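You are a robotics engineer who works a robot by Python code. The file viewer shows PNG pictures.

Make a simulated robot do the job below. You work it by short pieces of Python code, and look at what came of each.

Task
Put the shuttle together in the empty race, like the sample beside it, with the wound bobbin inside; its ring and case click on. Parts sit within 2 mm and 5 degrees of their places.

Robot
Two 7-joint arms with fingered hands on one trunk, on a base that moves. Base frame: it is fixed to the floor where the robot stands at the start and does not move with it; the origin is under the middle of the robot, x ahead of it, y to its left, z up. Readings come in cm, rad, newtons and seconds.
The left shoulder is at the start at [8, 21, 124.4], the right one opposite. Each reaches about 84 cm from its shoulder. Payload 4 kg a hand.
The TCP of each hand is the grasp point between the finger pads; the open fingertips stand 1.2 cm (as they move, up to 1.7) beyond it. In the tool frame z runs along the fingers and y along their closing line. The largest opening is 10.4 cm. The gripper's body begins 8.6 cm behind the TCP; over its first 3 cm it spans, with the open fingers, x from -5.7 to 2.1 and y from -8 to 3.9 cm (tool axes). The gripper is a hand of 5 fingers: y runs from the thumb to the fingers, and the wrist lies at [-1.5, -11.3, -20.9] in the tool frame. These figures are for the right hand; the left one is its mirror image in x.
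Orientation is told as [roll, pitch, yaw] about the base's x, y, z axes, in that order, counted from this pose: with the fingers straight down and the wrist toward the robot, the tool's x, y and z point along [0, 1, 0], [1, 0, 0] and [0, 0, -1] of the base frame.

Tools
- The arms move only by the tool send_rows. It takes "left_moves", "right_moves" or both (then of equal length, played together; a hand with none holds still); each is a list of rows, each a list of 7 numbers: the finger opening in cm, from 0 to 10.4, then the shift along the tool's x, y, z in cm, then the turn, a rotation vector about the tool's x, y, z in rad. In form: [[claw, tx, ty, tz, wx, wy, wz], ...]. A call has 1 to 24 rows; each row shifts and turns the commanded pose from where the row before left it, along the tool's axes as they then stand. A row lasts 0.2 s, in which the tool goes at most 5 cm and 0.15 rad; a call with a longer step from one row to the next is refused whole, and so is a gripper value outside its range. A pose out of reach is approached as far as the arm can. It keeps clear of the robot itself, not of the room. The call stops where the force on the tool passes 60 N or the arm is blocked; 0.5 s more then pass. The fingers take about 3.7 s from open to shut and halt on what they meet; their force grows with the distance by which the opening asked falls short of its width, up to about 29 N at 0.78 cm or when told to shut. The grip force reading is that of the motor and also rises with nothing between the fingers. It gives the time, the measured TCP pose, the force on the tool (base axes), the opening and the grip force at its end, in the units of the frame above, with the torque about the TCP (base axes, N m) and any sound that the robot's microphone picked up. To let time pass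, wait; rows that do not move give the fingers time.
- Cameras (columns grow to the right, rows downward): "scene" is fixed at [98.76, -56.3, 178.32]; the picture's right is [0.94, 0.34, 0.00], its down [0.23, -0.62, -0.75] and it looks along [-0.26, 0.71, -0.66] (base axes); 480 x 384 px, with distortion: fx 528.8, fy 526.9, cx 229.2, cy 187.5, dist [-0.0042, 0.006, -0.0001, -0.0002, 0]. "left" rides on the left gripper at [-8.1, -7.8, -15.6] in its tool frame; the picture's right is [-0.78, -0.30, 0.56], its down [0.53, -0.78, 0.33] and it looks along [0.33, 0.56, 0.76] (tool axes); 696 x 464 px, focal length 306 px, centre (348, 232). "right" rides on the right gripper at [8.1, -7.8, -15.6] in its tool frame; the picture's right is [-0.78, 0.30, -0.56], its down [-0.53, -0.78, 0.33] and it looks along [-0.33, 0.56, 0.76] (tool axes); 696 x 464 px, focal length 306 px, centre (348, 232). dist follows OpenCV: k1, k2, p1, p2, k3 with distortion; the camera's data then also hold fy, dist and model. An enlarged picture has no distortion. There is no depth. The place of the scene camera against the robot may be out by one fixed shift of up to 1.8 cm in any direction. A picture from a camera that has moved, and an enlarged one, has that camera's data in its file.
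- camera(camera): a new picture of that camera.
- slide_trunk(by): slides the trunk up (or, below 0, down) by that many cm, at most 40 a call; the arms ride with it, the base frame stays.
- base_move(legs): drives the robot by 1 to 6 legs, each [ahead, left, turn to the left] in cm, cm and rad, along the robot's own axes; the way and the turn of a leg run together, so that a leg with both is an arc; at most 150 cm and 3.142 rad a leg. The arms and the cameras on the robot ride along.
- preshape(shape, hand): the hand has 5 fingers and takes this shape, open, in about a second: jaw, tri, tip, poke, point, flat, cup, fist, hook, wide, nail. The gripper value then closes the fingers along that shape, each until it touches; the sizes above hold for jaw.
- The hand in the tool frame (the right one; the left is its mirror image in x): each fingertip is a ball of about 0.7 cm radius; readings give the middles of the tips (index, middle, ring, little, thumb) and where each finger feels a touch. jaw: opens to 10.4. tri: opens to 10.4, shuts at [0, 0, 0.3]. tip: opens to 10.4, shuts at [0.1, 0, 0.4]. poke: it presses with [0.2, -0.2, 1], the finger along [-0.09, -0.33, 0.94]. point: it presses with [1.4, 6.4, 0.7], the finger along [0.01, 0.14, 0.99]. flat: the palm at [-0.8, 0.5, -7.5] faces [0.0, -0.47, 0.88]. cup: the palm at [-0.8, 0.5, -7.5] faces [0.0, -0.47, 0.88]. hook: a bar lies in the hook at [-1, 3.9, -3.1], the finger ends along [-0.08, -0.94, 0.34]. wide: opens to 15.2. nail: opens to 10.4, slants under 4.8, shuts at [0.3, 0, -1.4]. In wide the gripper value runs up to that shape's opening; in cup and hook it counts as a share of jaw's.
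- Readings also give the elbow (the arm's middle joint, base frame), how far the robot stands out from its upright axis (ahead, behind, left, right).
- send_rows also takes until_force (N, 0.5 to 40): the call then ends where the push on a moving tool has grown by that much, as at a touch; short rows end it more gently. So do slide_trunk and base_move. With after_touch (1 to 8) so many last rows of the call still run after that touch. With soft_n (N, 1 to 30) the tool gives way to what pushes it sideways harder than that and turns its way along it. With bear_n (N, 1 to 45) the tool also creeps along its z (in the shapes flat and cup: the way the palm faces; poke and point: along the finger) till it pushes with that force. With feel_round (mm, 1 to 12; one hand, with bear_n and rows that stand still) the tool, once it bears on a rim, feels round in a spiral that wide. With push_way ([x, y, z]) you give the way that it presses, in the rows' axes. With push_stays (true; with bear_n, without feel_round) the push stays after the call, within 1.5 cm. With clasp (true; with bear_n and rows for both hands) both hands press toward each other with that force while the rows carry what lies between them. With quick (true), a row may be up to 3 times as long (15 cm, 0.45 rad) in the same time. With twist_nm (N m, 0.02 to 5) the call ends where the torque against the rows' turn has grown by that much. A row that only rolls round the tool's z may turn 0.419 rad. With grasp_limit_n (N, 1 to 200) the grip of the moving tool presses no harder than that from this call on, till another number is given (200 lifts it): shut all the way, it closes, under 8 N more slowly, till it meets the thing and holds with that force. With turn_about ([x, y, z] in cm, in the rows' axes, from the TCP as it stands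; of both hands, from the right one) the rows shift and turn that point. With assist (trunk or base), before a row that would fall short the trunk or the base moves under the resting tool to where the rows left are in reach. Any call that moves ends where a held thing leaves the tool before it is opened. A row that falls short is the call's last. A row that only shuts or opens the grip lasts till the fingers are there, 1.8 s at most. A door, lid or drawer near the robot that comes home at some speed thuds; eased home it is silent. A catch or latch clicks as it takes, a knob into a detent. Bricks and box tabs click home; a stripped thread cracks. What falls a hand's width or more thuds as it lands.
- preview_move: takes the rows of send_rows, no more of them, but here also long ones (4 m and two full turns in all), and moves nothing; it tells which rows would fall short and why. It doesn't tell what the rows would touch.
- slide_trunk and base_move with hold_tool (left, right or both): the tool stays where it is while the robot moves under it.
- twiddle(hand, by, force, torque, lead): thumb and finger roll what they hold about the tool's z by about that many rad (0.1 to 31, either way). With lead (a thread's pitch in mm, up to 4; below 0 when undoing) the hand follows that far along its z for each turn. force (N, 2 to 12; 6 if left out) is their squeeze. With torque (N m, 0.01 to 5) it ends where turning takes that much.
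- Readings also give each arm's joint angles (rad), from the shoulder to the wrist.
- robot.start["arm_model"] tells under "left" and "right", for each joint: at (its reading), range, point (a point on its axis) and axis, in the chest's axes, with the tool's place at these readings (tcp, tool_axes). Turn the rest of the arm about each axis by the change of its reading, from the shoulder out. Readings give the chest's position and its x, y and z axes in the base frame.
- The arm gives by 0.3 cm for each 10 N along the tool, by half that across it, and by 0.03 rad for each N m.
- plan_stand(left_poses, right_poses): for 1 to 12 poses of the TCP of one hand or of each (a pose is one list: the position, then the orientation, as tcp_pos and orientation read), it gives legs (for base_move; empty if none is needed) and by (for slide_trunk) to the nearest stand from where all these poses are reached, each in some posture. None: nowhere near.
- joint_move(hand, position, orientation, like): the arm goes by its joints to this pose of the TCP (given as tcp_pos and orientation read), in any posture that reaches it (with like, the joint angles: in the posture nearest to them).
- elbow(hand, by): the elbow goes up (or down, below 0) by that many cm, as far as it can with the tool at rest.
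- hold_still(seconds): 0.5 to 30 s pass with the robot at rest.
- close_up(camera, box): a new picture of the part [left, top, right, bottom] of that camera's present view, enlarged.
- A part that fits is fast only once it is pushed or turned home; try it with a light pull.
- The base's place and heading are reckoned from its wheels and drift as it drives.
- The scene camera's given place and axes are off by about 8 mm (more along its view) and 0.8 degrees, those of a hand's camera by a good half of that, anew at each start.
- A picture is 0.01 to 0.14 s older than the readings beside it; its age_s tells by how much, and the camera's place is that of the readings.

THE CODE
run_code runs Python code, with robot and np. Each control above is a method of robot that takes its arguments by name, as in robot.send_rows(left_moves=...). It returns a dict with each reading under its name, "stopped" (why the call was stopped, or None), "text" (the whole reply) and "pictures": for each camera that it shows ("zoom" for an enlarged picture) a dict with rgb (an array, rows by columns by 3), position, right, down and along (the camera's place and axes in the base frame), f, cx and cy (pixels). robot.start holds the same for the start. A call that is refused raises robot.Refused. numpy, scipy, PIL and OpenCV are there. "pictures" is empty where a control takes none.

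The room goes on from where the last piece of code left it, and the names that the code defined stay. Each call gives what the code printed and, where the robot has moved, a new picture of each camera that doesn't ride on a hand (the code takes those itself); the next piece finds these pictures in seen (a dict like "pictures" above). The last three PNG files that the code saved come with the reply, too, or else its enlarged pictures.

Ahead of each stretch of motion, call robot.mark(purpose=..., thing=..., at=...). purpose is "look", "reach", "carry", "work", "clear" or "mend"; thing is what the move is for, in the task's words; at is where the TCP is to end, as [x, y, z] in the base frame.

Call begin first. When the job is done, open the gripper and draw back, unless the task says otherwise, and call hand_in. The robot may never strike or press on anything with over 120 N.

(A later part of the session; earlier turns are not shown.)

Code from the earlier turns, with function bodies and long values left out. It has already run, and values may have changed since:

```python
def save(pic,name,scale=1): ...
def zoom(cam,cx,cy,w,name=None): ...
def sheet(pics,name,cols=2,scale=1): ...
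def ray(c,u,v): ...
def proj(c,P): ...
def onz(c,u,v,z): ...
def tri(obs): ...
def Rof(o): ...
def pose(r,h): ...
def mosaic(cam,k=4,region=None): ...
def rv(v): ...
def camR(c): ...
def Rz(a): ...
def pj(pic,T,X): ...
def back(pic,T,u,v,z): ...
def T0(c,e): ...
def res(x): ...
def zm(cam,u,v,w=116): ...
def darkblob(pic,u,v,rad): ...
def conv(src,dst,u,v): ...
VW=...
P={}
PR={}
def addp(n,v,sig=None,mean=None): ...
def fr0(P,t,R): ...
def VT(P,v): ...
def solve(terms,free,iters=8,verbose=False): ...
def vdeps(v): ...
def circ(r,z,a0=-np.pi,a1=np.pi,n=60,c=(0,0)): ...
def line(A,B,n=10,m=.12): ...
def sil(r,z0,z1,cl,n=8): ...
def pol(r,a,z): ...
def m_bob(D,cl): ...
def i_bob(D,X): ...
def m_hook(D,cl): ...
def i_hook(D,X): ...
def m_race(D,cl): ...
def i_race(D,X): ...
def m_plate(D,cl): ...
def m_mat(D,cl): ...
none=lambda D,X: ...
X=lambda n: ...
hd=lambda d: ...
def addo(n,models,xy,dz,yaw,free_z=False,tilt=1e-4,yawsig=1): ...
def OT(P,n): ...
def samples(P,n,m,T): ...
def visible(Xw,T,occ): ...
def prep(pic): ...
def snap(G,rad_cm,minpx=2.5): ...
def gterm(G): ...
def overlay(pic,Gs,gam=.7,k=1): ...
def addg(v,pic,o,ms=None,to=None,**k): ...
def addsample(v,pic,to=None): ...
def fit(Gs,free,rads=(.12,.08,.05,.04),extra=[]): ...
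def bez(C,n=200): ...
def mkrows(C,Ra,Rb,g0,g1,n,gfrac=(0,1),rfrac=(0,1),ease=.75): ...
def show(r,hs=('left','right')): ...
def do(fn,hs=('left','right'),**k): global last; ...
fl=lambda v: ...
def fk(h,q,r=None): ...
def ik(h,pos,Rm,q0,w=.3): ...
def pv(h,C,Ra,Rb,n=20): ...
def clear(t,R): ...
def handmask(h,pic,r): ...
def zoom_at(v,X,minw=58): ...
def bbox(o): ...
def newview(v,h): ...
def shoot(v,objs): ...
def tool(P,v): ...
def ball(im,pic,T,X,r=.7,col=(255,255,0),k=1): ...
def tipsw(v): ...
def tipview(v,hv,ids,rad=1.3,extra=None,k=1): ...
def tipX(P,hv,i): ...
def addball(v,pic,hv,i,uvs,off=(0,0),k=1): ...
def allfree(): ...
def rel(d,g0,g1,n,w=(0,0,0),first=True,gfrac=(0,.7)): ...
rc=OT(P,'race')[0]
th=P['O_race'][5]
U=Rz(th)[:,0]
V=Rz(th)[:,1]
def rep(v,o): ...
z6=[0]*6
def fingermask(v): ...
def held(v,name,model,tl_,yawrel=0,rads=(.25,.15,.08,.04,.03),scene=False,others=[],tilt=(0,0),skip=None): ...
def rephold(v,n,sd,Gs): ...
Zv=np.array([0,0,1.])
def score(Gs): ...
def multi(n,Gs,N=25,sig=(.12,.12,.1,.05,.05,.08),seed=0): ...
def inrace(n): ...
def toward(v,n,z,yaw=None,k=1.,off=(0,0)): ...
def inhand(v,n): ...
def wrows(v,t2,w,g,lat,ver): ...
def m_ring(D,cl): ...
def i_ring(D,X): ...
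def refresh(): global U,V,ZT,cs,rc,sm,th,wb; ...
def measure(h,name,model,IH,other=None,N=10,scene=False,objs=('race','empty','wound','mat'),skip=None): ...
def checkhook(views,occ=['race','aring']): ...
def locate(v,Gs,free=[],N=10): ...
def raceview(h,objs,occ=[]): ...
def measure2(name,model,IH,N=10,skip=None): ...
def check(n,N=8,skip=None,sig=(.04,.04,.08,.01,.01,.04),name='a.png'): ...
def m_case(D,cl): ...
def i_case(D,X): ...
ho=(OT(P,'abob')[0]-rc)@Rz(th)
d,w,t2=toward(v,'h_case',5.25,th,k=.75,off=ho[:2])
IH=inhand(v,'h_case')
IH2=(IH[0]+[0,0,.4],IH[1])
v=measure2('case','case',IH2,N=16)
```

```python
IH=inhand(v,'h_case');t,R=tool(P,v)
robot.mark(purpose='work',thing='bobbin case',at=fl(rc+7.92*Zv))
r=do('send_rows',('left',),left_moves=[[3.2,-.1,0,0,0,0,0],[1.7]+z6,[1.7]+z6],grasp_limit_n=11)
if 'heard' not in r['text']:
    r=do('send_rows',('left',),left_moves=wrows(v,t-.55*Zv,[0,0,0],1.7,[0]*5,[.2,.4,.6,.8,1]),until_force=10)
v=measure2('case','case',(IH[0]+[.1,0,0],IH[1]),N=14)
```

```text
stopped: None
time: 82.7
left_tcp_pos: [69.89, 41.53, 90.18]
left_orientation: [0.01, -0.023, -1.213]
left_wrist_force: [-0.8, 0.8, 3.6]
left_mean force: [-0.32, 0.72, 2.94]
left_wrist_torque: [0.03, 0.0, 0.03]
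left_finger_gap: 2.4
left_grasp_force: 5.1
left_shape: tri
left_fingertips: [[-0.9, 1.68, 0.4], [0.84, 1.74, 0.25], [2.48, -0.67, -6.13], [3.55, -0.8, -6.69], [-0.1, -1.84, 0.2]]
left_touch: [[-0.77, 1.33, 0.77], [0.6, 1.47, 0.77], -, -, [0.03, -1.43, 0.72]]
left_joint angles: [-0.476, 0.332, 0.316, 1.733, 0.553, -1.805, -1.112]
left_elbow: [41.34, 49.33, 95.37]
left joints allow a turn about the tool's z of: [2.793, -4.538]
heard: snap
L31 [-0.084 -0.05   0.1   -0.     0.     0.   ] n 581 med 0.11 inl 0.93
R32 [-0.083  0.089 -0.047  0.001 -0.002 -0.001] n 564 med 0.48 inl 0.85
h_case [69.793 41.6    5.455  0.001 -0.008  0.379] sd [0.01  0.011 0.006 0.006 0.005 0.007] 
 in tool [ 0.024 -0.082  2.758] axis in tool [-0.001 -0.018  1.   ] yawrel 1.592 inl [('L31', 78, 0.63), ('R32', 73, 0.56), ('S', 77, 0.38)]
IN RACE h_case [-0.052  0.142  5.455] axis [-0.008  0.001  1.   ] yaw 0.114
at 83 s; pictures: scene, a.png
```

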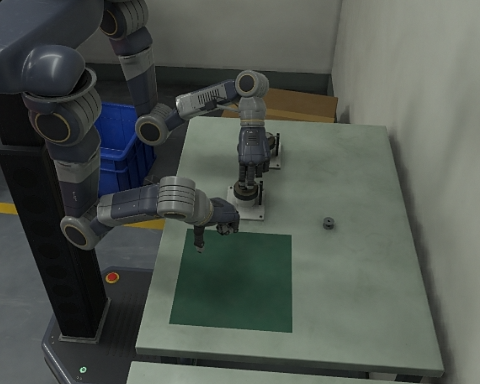

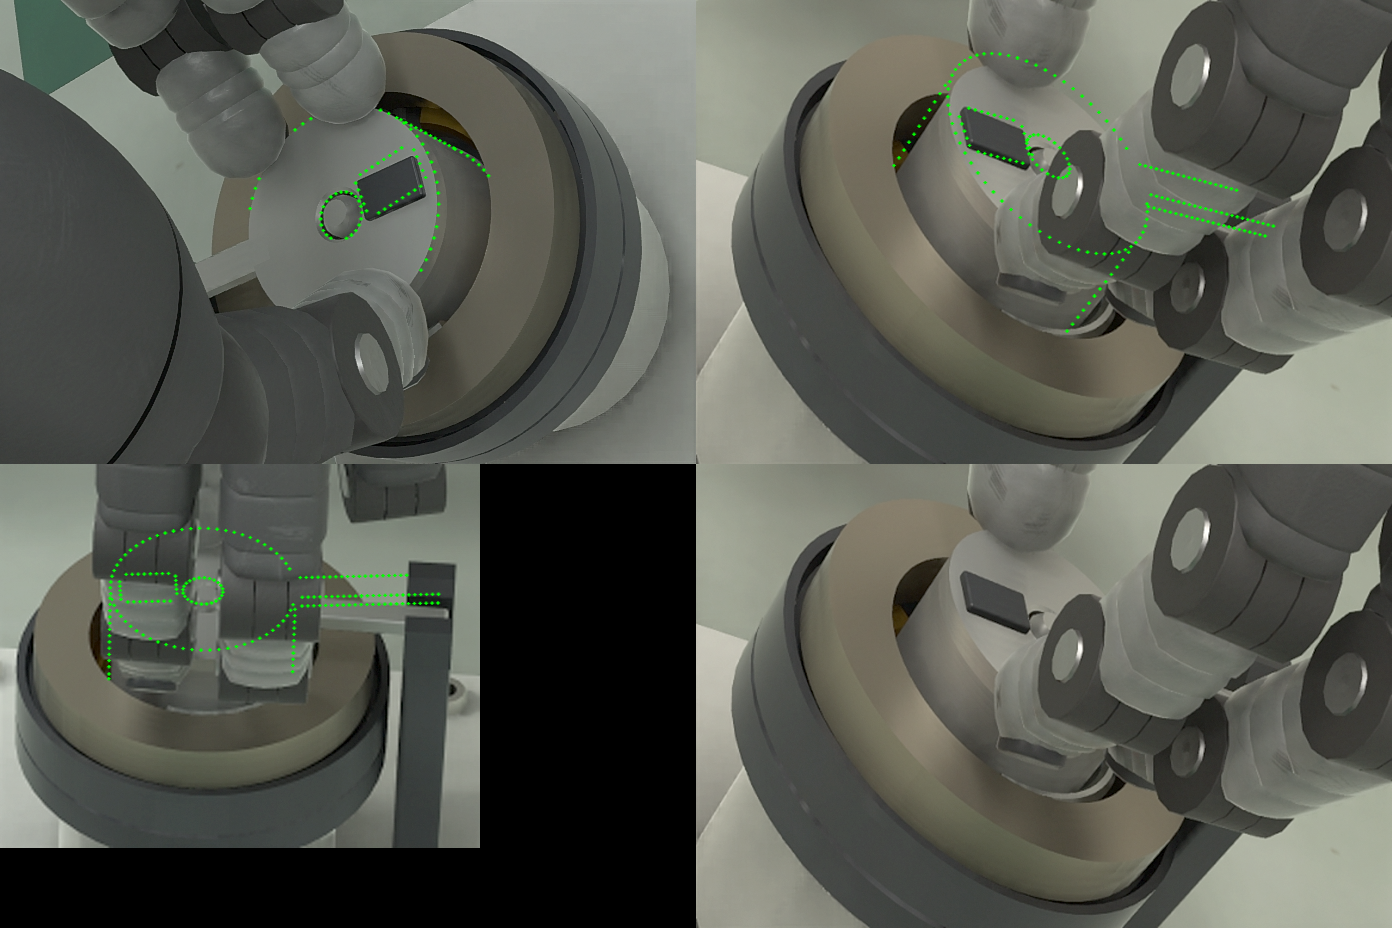

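```python
Gs=VW[v]['H'];P['O_h_case'][:]=[rc[0],rc[1],5.33,0,0,th];PR['O_h_case'][0][:]=P['O_h_case']
sd=multi('h_case',Gs,10,(.03,.03,.05,.01,.01,.02));rephold(v,'h_case',sd,Gs);inrace('h_case');print('sample',P['O_scase'])
sheet([overlay(G['pic'],Gs) for G in Gs],'a.png')
```

```text
h_case [69.853 41.544  5.341 -0.002  0.004  0.225] sd [0.008 0.009 0.005 0.004 0.004 0.005] 
 in tool [ 0.058 -0.01   2.874] axis in tool [-0.014 -0.019  1.   ] yawrel 1.437 inl [('L31', 90, 0.86), ('R32', 111, 0.83), ('S', 106, 0.58)]
IN RACE h_case [-0.01   0.072  5.341] axis [0.004 0.001 1.   ] yaw -0.041
sample [68.222 62.804  5.323 -0.    -0.     0.267]
at 83 s; pictures: a.png
```

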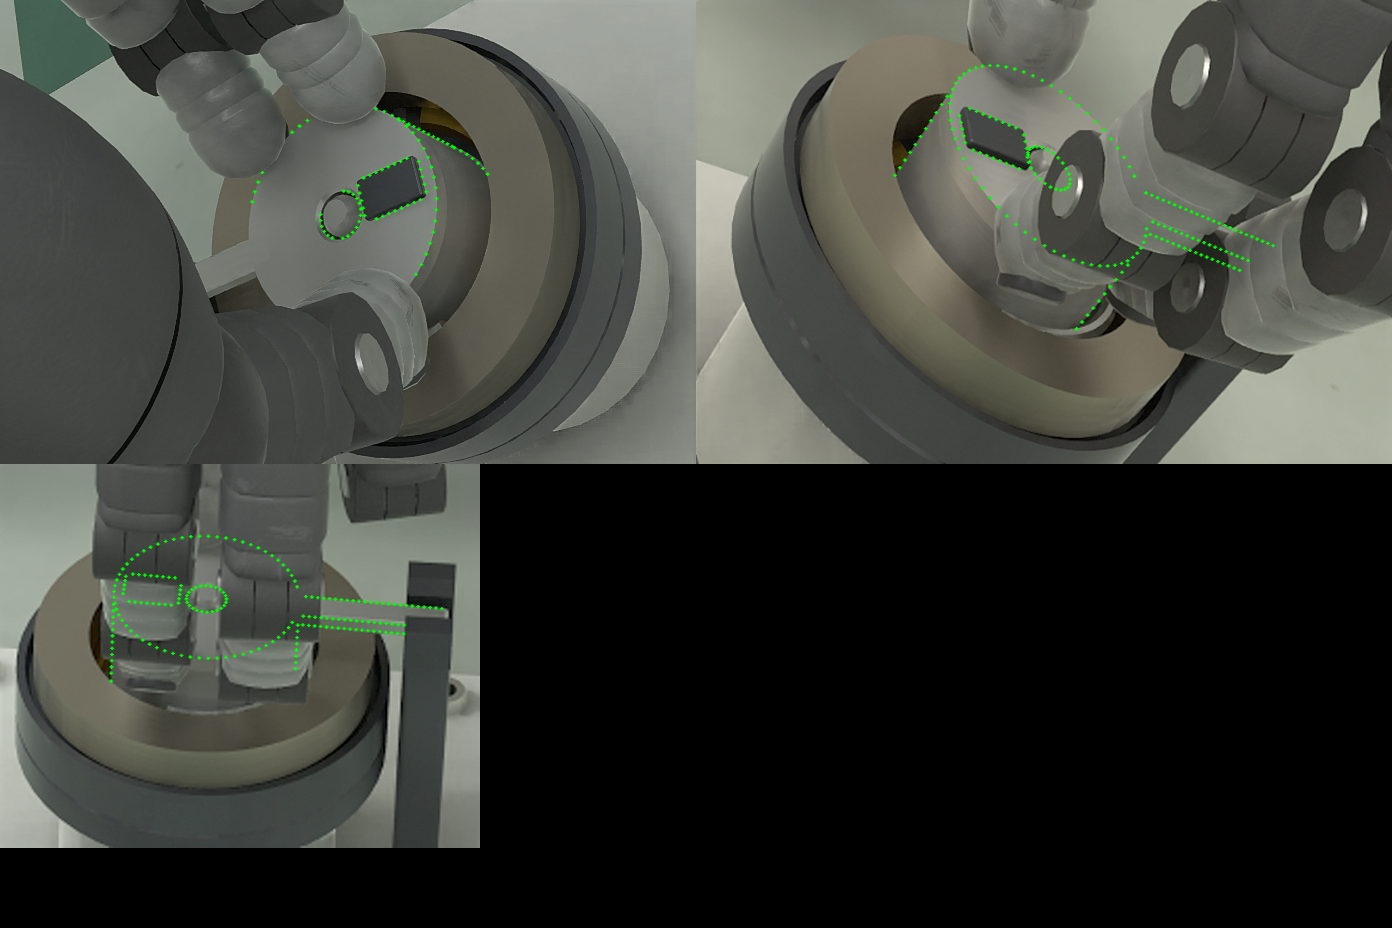

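```python
addo('acase',['case'],P['O_h_case'][:2],P['O_h_case'][2],P['O_h_case'][5],True,.02,.2)
robot.mark(purpose='work',thing='bobbin case',at=fl(rc+7.9*Zv))
r=do('send_rows',('left',),left_moves=[[3.4]+z6,[3.4,.03,.04,.15,.02,0,0],[3.4,0,0,.13,.015,0,0]])
v,v2=check('acase',sig=(.03,.03,.04,.01,.01,.02));rep(v,'acase')
```

```text
stopped: None
time: 84.5
left_tcp_pos: [69.89, 41.51, 89.87]
left_orientation: [0.006, 0.012, -1.213]
left_wrist_force: [-0.1, 0.6, 1.9]
left_wrist_torque: [-0.05, 0.0, 0.03]
left_finger_gap: 3.45
left_grasp_force: 0.0
left_shape: tri
left_fingertips: [[-0.89, 2.28, 0.39], [0.87, 2.43, 0.41], [2.37, -0.71, -5.57], [3.7, -0.82, -6.15], [-0.02, -2.41, 0.34]]
left_touch: [[-1.33, 2.45, 1.2], -, -, -, -]
left_joint angles: [-0.485, 0.339, 0.3, 1.724, 0.52, -1.806, -1.101]
left_elbow: [41.51, 49.43, 95.61]
left joints allow a turn about the tool's z of: [2.793, -4.538]
L33 [-0.083  0.038  0.172  0.001 -0.    -0.   ] n 508 med 0.09 inl 0.92
R34 [-0.073  0.082 -0.059  0.001 -0.001 -0.001] n 546 med 0.48 inl 0.85
IN RACE acase [-0.006  0.075  5.338] axis [ 0.004 -0.     1.   ] yaw -0.038
L33 [69.793 41.472 89.84 ] [ 0.007  0.014 -1.213] acase in tool [ 0.069 -0.014  2.5  ] 
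 tips in part [[-0.669 -2.431  2.069]
 [ 1.095 -2.35   2.065]
 [-0.42   2.332  2.191]]
at 85 s; pictures: scene, a.png
```

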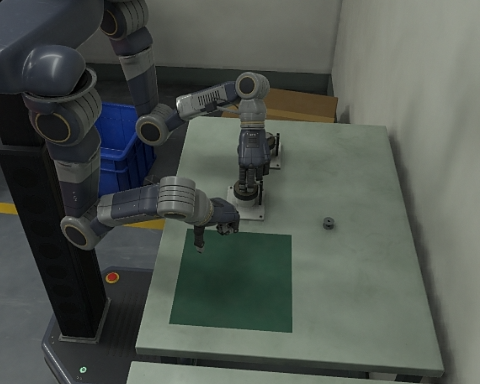

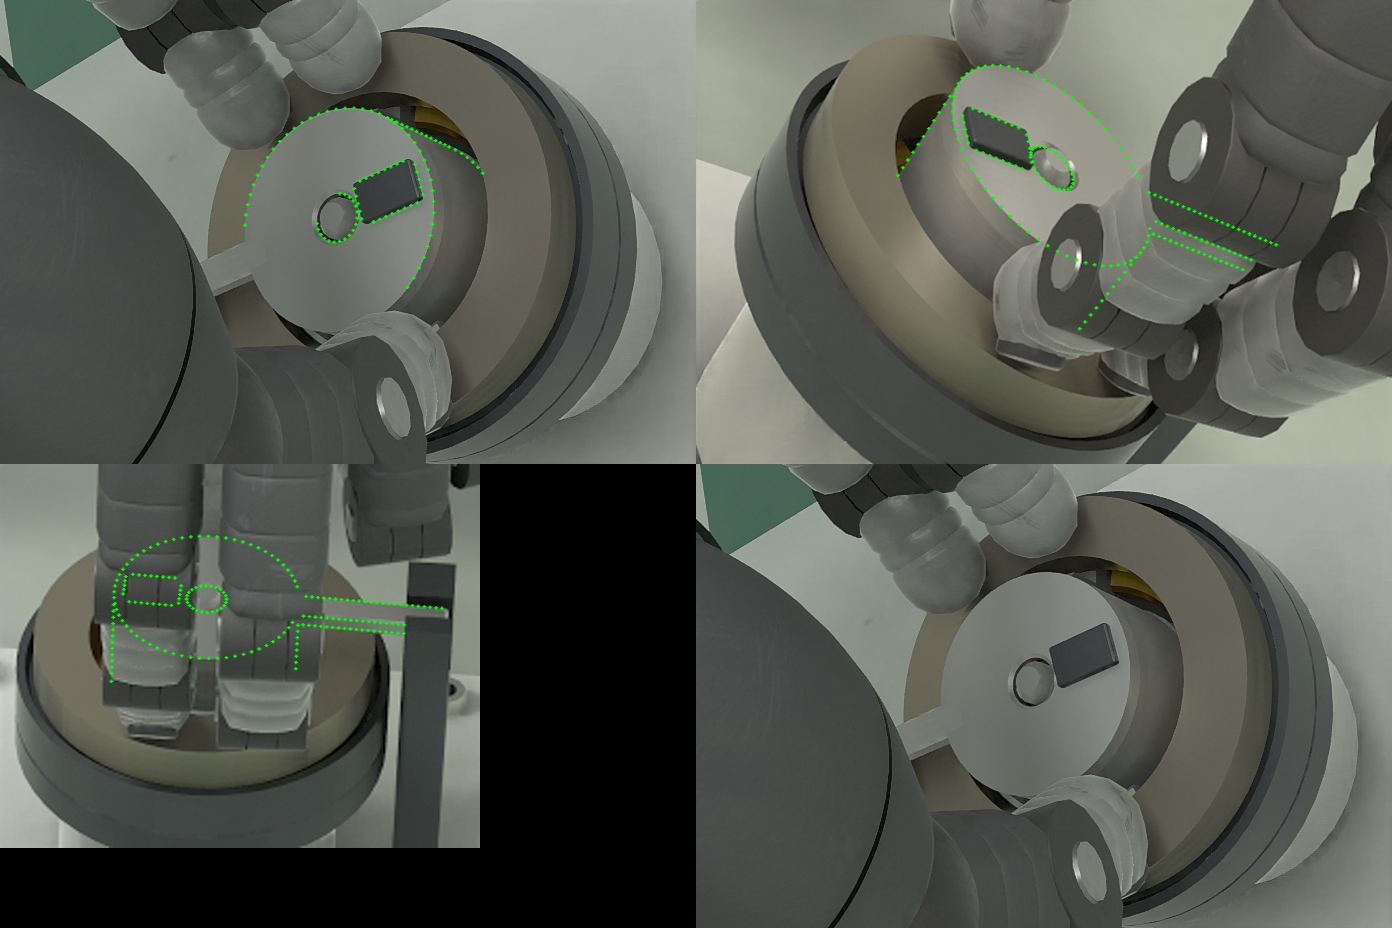

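```python
t,R=tool(P,v)
r=do('send_rows',('left',),left_moves=[[1.8]+z6]*3,grasp_limit_n=9)
r=do('send_rows',('left',),left_moves=wrows(v,t+.24*Zv,[0,0,0],1.8,[0]*3,[.35,.7,1])+[[1.8]+z6]*3,until_force=5)
v,v2=check('acase',sig=(.03,.03,.06,.01,.01,.02));rep(v,'acase')
```

```text
stopped: None
time: 86.2
left_tcp_pos: [69.88, 41.52, 89.85]
left_orientation: [0.006, 0.012, -1.213]
left_wrist_force: [0.1, 0.4, 1.6]
left_mean force: [-0.21, -0.12, 1.52]
left_wrist_torque: [0.04, 0.0, -0.01]
left_finger_gap: 2.75
left_grasp_force: 6.1
left_shape: tri
left_fingertips: [[-0.85, 1.86, 0.42], [0.92, 2.01, 0.4], [2.5, -0.59, -6.29], [3.6, -0.69, -6.91], [0.05, -2.09, 0.21]]
left_touch: [[-0.75, 1.37, 0.39], [0.52, 1.52, 0.43], -, -, [0.07, -1.57, 0.4]]
left_joint angles: [-0.485, 0.337, 0.3, 1.724, 0.52, -1.806, -1.101]
left_elbow: [41.51, 49.43, 95.61]
left joints allow a turn about the tool's z of: [2.793, -4.538]
stopped: None
time: 88.1
left_tcp_pos: [69.83, 41.39, 90.04]
left_orientation: [0.006, 0.012, -1.213]
left_wrist_force: [0.5, -0.3, 1.8]
left_mean force: [-0.08, -0.49, 0.61]
left_wrist_torque: [0.06, 0.01, -0.01]
left_finger_gap: 2.71
left_grasp_force: 5.0
left_shape: tri
left_fingertips: [[-0.85, 1.86, 0.42], [0.92, 2.01, 0.4], [2.5, -0.51, -6.39], [3.71, -0.6, -6.91], [0.06, -1.82, 0.25]]
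left_touch: [[-0.62, 1.43, 0.59], [0.6, 1.39, 0.48], -, -, [0.0, -1.47, 0.6]]
left_joint angles: [-0.483, 0.34, 0.298, 1.73, 0.52, -1.813, -1.098]
left_elbow: [41.46, 49.42, 95.57]
left joints allow a turn about the tool's z of: [2.793, -4.538]
L35 [-0.096  0.024  0.025  0.001  0.001 -0.   ] n 518 med 0.04 inl 0.9
R36 [-0.068  0.087 -0.061  0.001 -0.002 -0.001] n 553 med 0.48 inl 0.86
IN RACE acase [0.051 0.005 5.366] axis [0.005 0.014 1.   ] yaw -0.031
L35 [69.756 41.491 90.055] [ 0.007  0.015 -1.212] acase in tool [0.145 0.098 2.686] 
 tips in part [[-0.791 -1.939  2.201]
 [ 0.984 -1.871  2.24 ]
 [-0.343  1.818  2.489]]
at 88 s; pictures: scene, a.png
```

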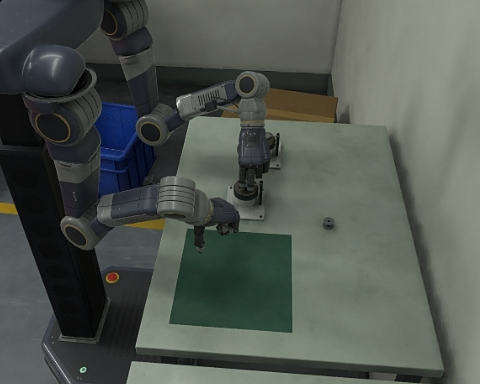

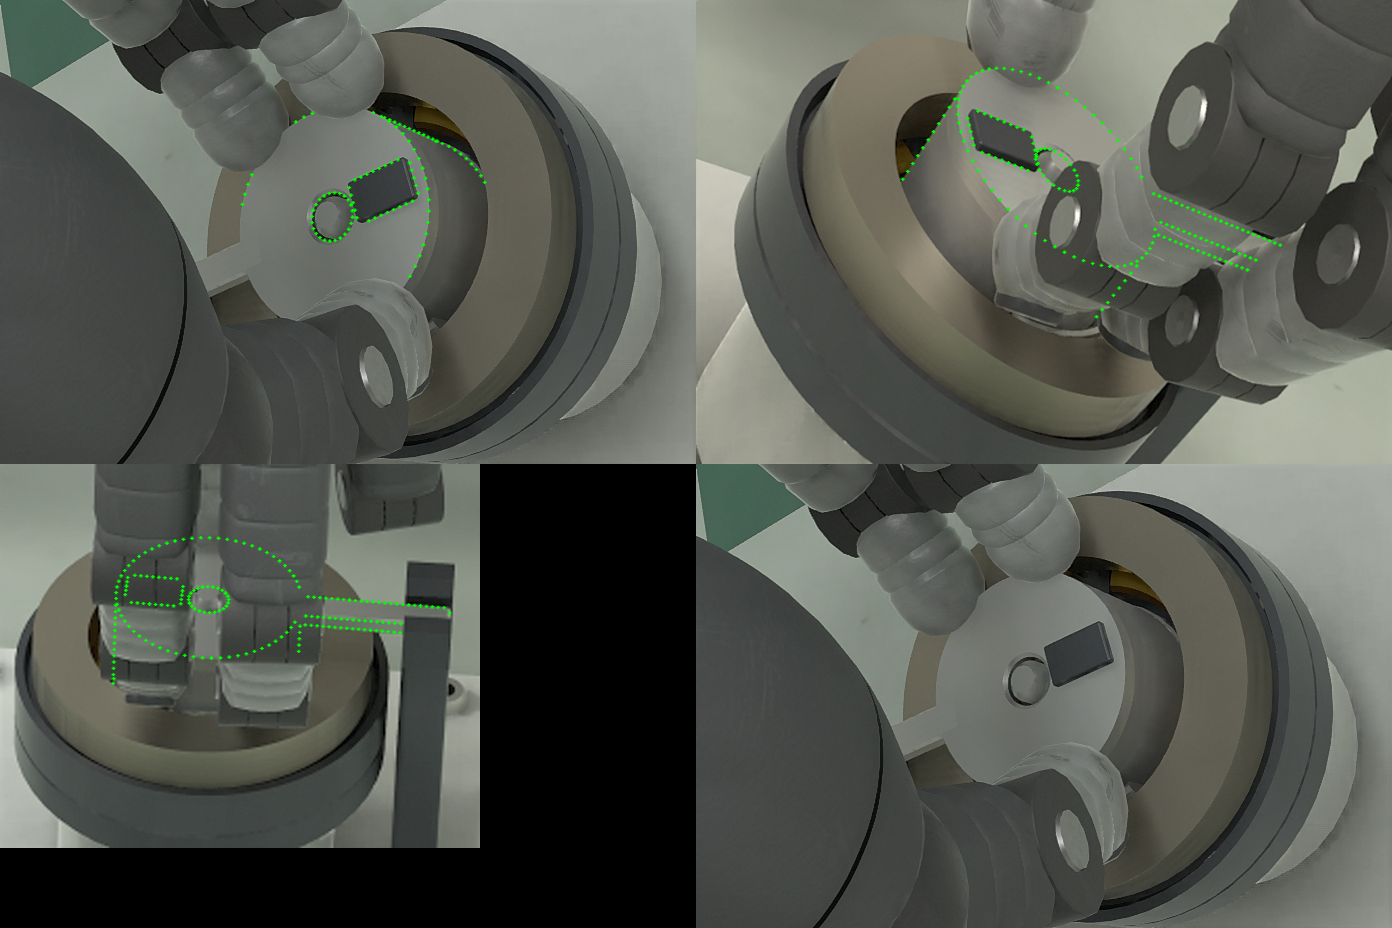

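```python
tl,Rl=tool(P,v);gl=rc-6*U+4*V+16*Zv
robot.mark(purpose='clear',thing='bobbin case',at=fl(gl))
rowsL=[[3.8]+z6]+mkrows([tl,tl+4*Zv,tl+7*Zv,gl],Rl,Rof([0,0,-.8]),3.8,6.5,9,gfrac=(.3,1),rfrac=(.3,1))
pvw=robot.preview_move(left_moves=rowsL)['text'];print(pvw)
do('send_rows',left_moves=rowsL)
v,v2=check('acase',sig=(.03,.03,.05,.01,.01,.02))
checkhook([v,v2,'S'],['race','aring','acase'])
Gs=[]
for vv in [v,v2,'S']:
    z=zoom_at(vv,bbox('aring'),32 if vv=='S' else 58);addg(vv,z,'aring',to=Gs,occ=['race','acase'],only=['ot','it','s'])
fit(Gs,['O_aring'],(.06,.03));inrace('aring');print('sample ring, case',P['O_sring'],P['O_scase'])
sheet([zoom('scene',266,143,40),zoom('scene',248,190,40)],'b.png',2,1.5)
```

```text
every row is in reach
left fingertips at the last pose, as now bent (base frame): [[63.8, 41.8, 97.6], [65.1, 43.0, 97.6], [64.5, 45.9, 104.4], [65.3, 46.8, 104.9], [61.8, 45.1, 97.8]]
stopped: None
time: 91.4
left_tcp_pos: [63.07, 43.92, 97.96]
left_orientation: [-0.001, -0.003, -0.803]
left_wrist_force: [0.0, -0.1, 0.5]
left_wrist_torque: [-0.03, 0.02, -0.02]
left_finger_gap: 6.36
left_grasp_force: 0.0
left_shape: tri
left_fingertips: [[-0.93, 3.92, 0.43], [0.97, 3.91, 0.44], [2.49, -0.69, -5.41], [3.76, -0.88, -6.2], [-0.01, -4.01, 0.27]]
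left_joint angles: [-0.511, 0.234, 0.346, 2.22, 0.456, -1.969, -0.625]
left_elbow: [38.32, 49.61, 94.47]
right_tcp_pos: [69.55, 19.42, 91.65]
right_orientation: [-0.001, -0.005, 1.216]
right_wrist_force: [-0.7, 0.6, -0.3]
right_wrist_torque: [0.01, 0.01, -0.02]
right_finger_gap: 6.99
right_grasp_force: 0.0
right_shape: tri
right_fingertips: [[0.83, 4.08, 0.36], [-0.9, 4.11, 0.39], [-2.53, -0.73, -5.52], [-3.6, -0.8, -6.23], [0.02, -4.24, 0.42]]
right_joint angles: [0.134, 0.021, 0.258, 2.133, 0.67, -1.902, -1.042]
right_elbow: [43.5, 11.08, 94.52]
left joints allow a turn about the tool's z of: [0.175, -4.538]
L37 [-0.076  0.101  0.089  0.     0.    -0.   ] n 723 med 0.06 inl 0.93
R38 [-0.065  0.093 -0.064  0.001 -0.001 -0.001] n 619 med 0.48 inl 0.9
IN RACE acase [0.051 0.035 5.332] axis [ 0.006 -0.002  1.   ] yaw -0.026
IN RACE ahook [0.061 0.037 4.983] axis [ 0.    -0.001  1.   ] yaw 0.016
IN RACE aring [-0.004 -0.002  5.691] axis [-0.  0.  1.] yaw -0.266
sample ring, case [68.223 62.803  5.677 -0.    -0.     0.   ] [68.222 62.804  5.323 -0.    -0.     0.267]
at 91 s; pictures: scene, a.png, c.png, b.png
```

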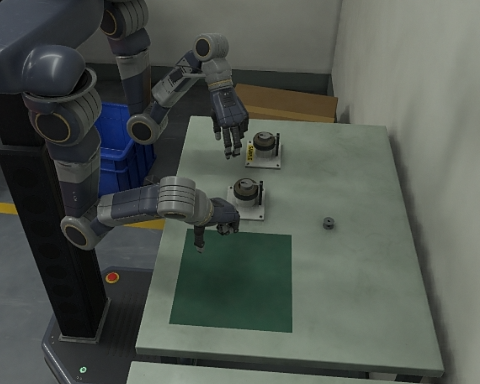

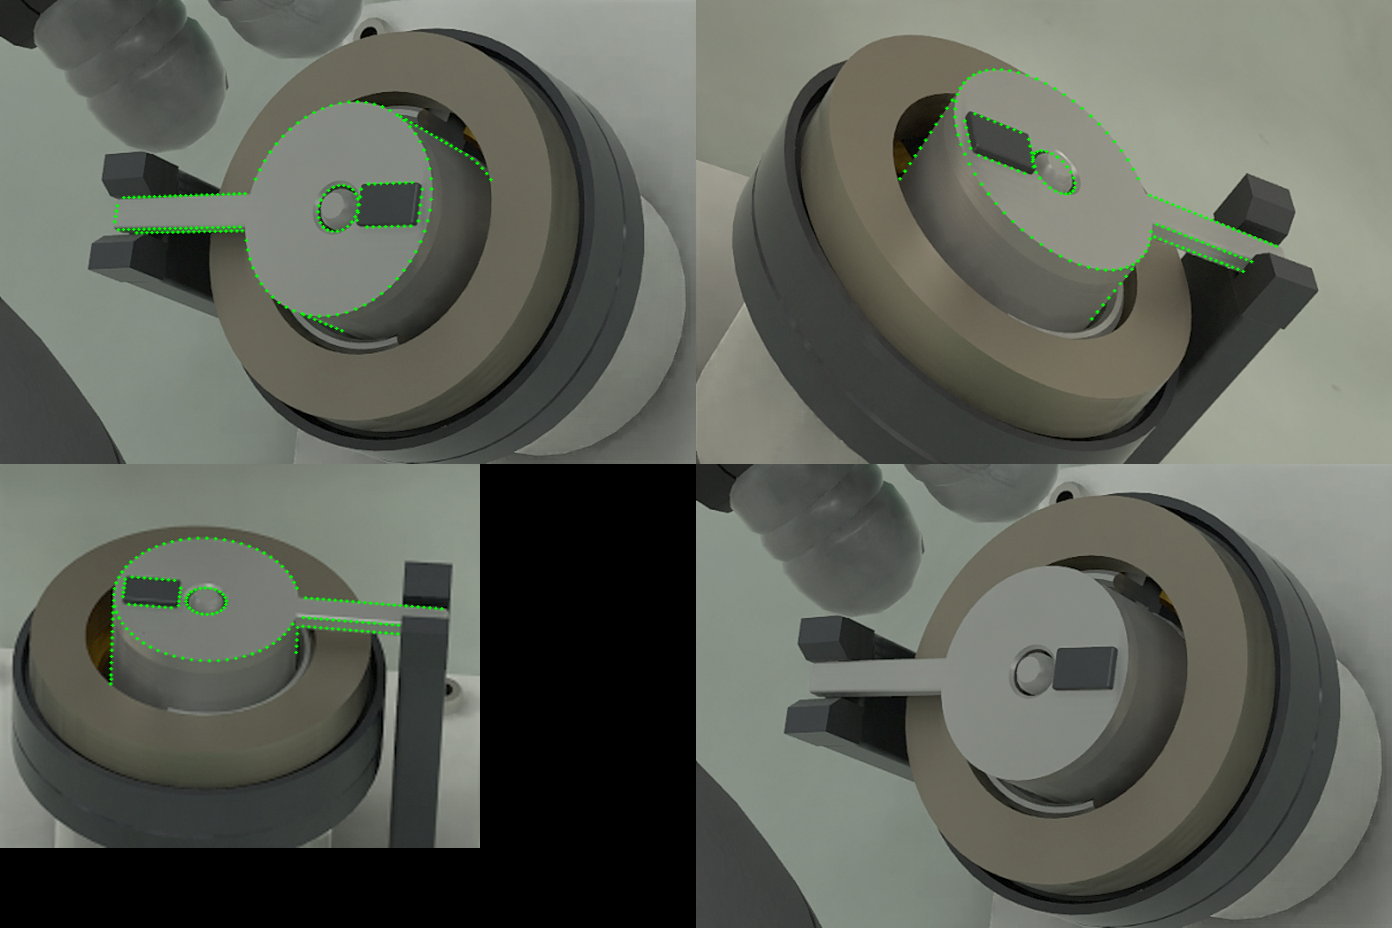

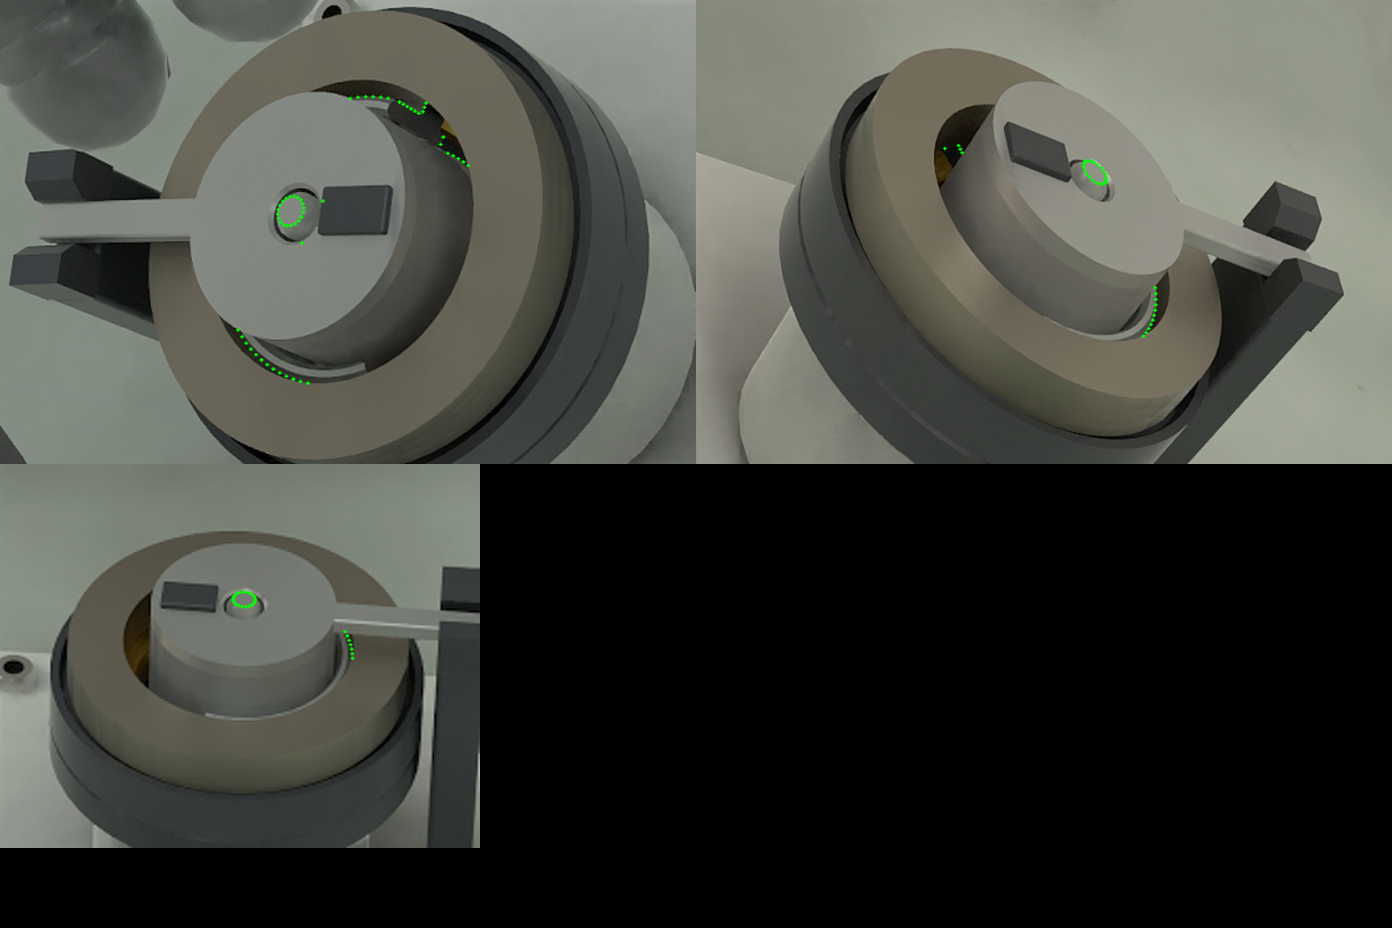

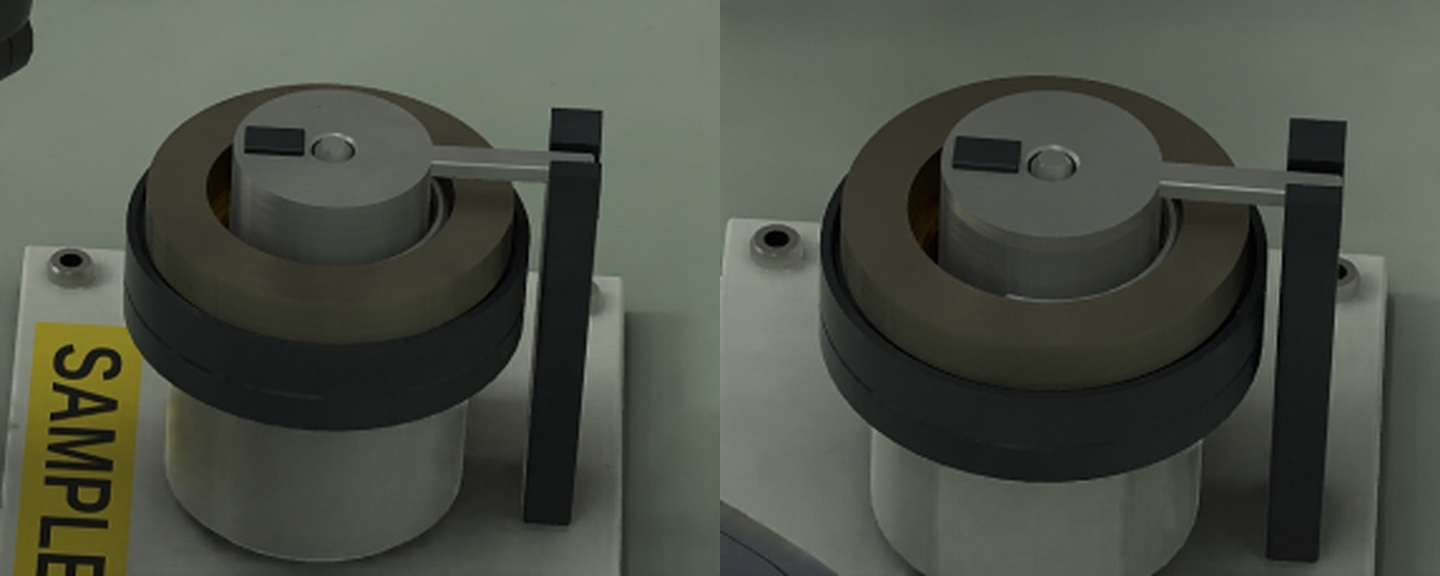

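Request:
hand_in()

```text
Handed in.
```

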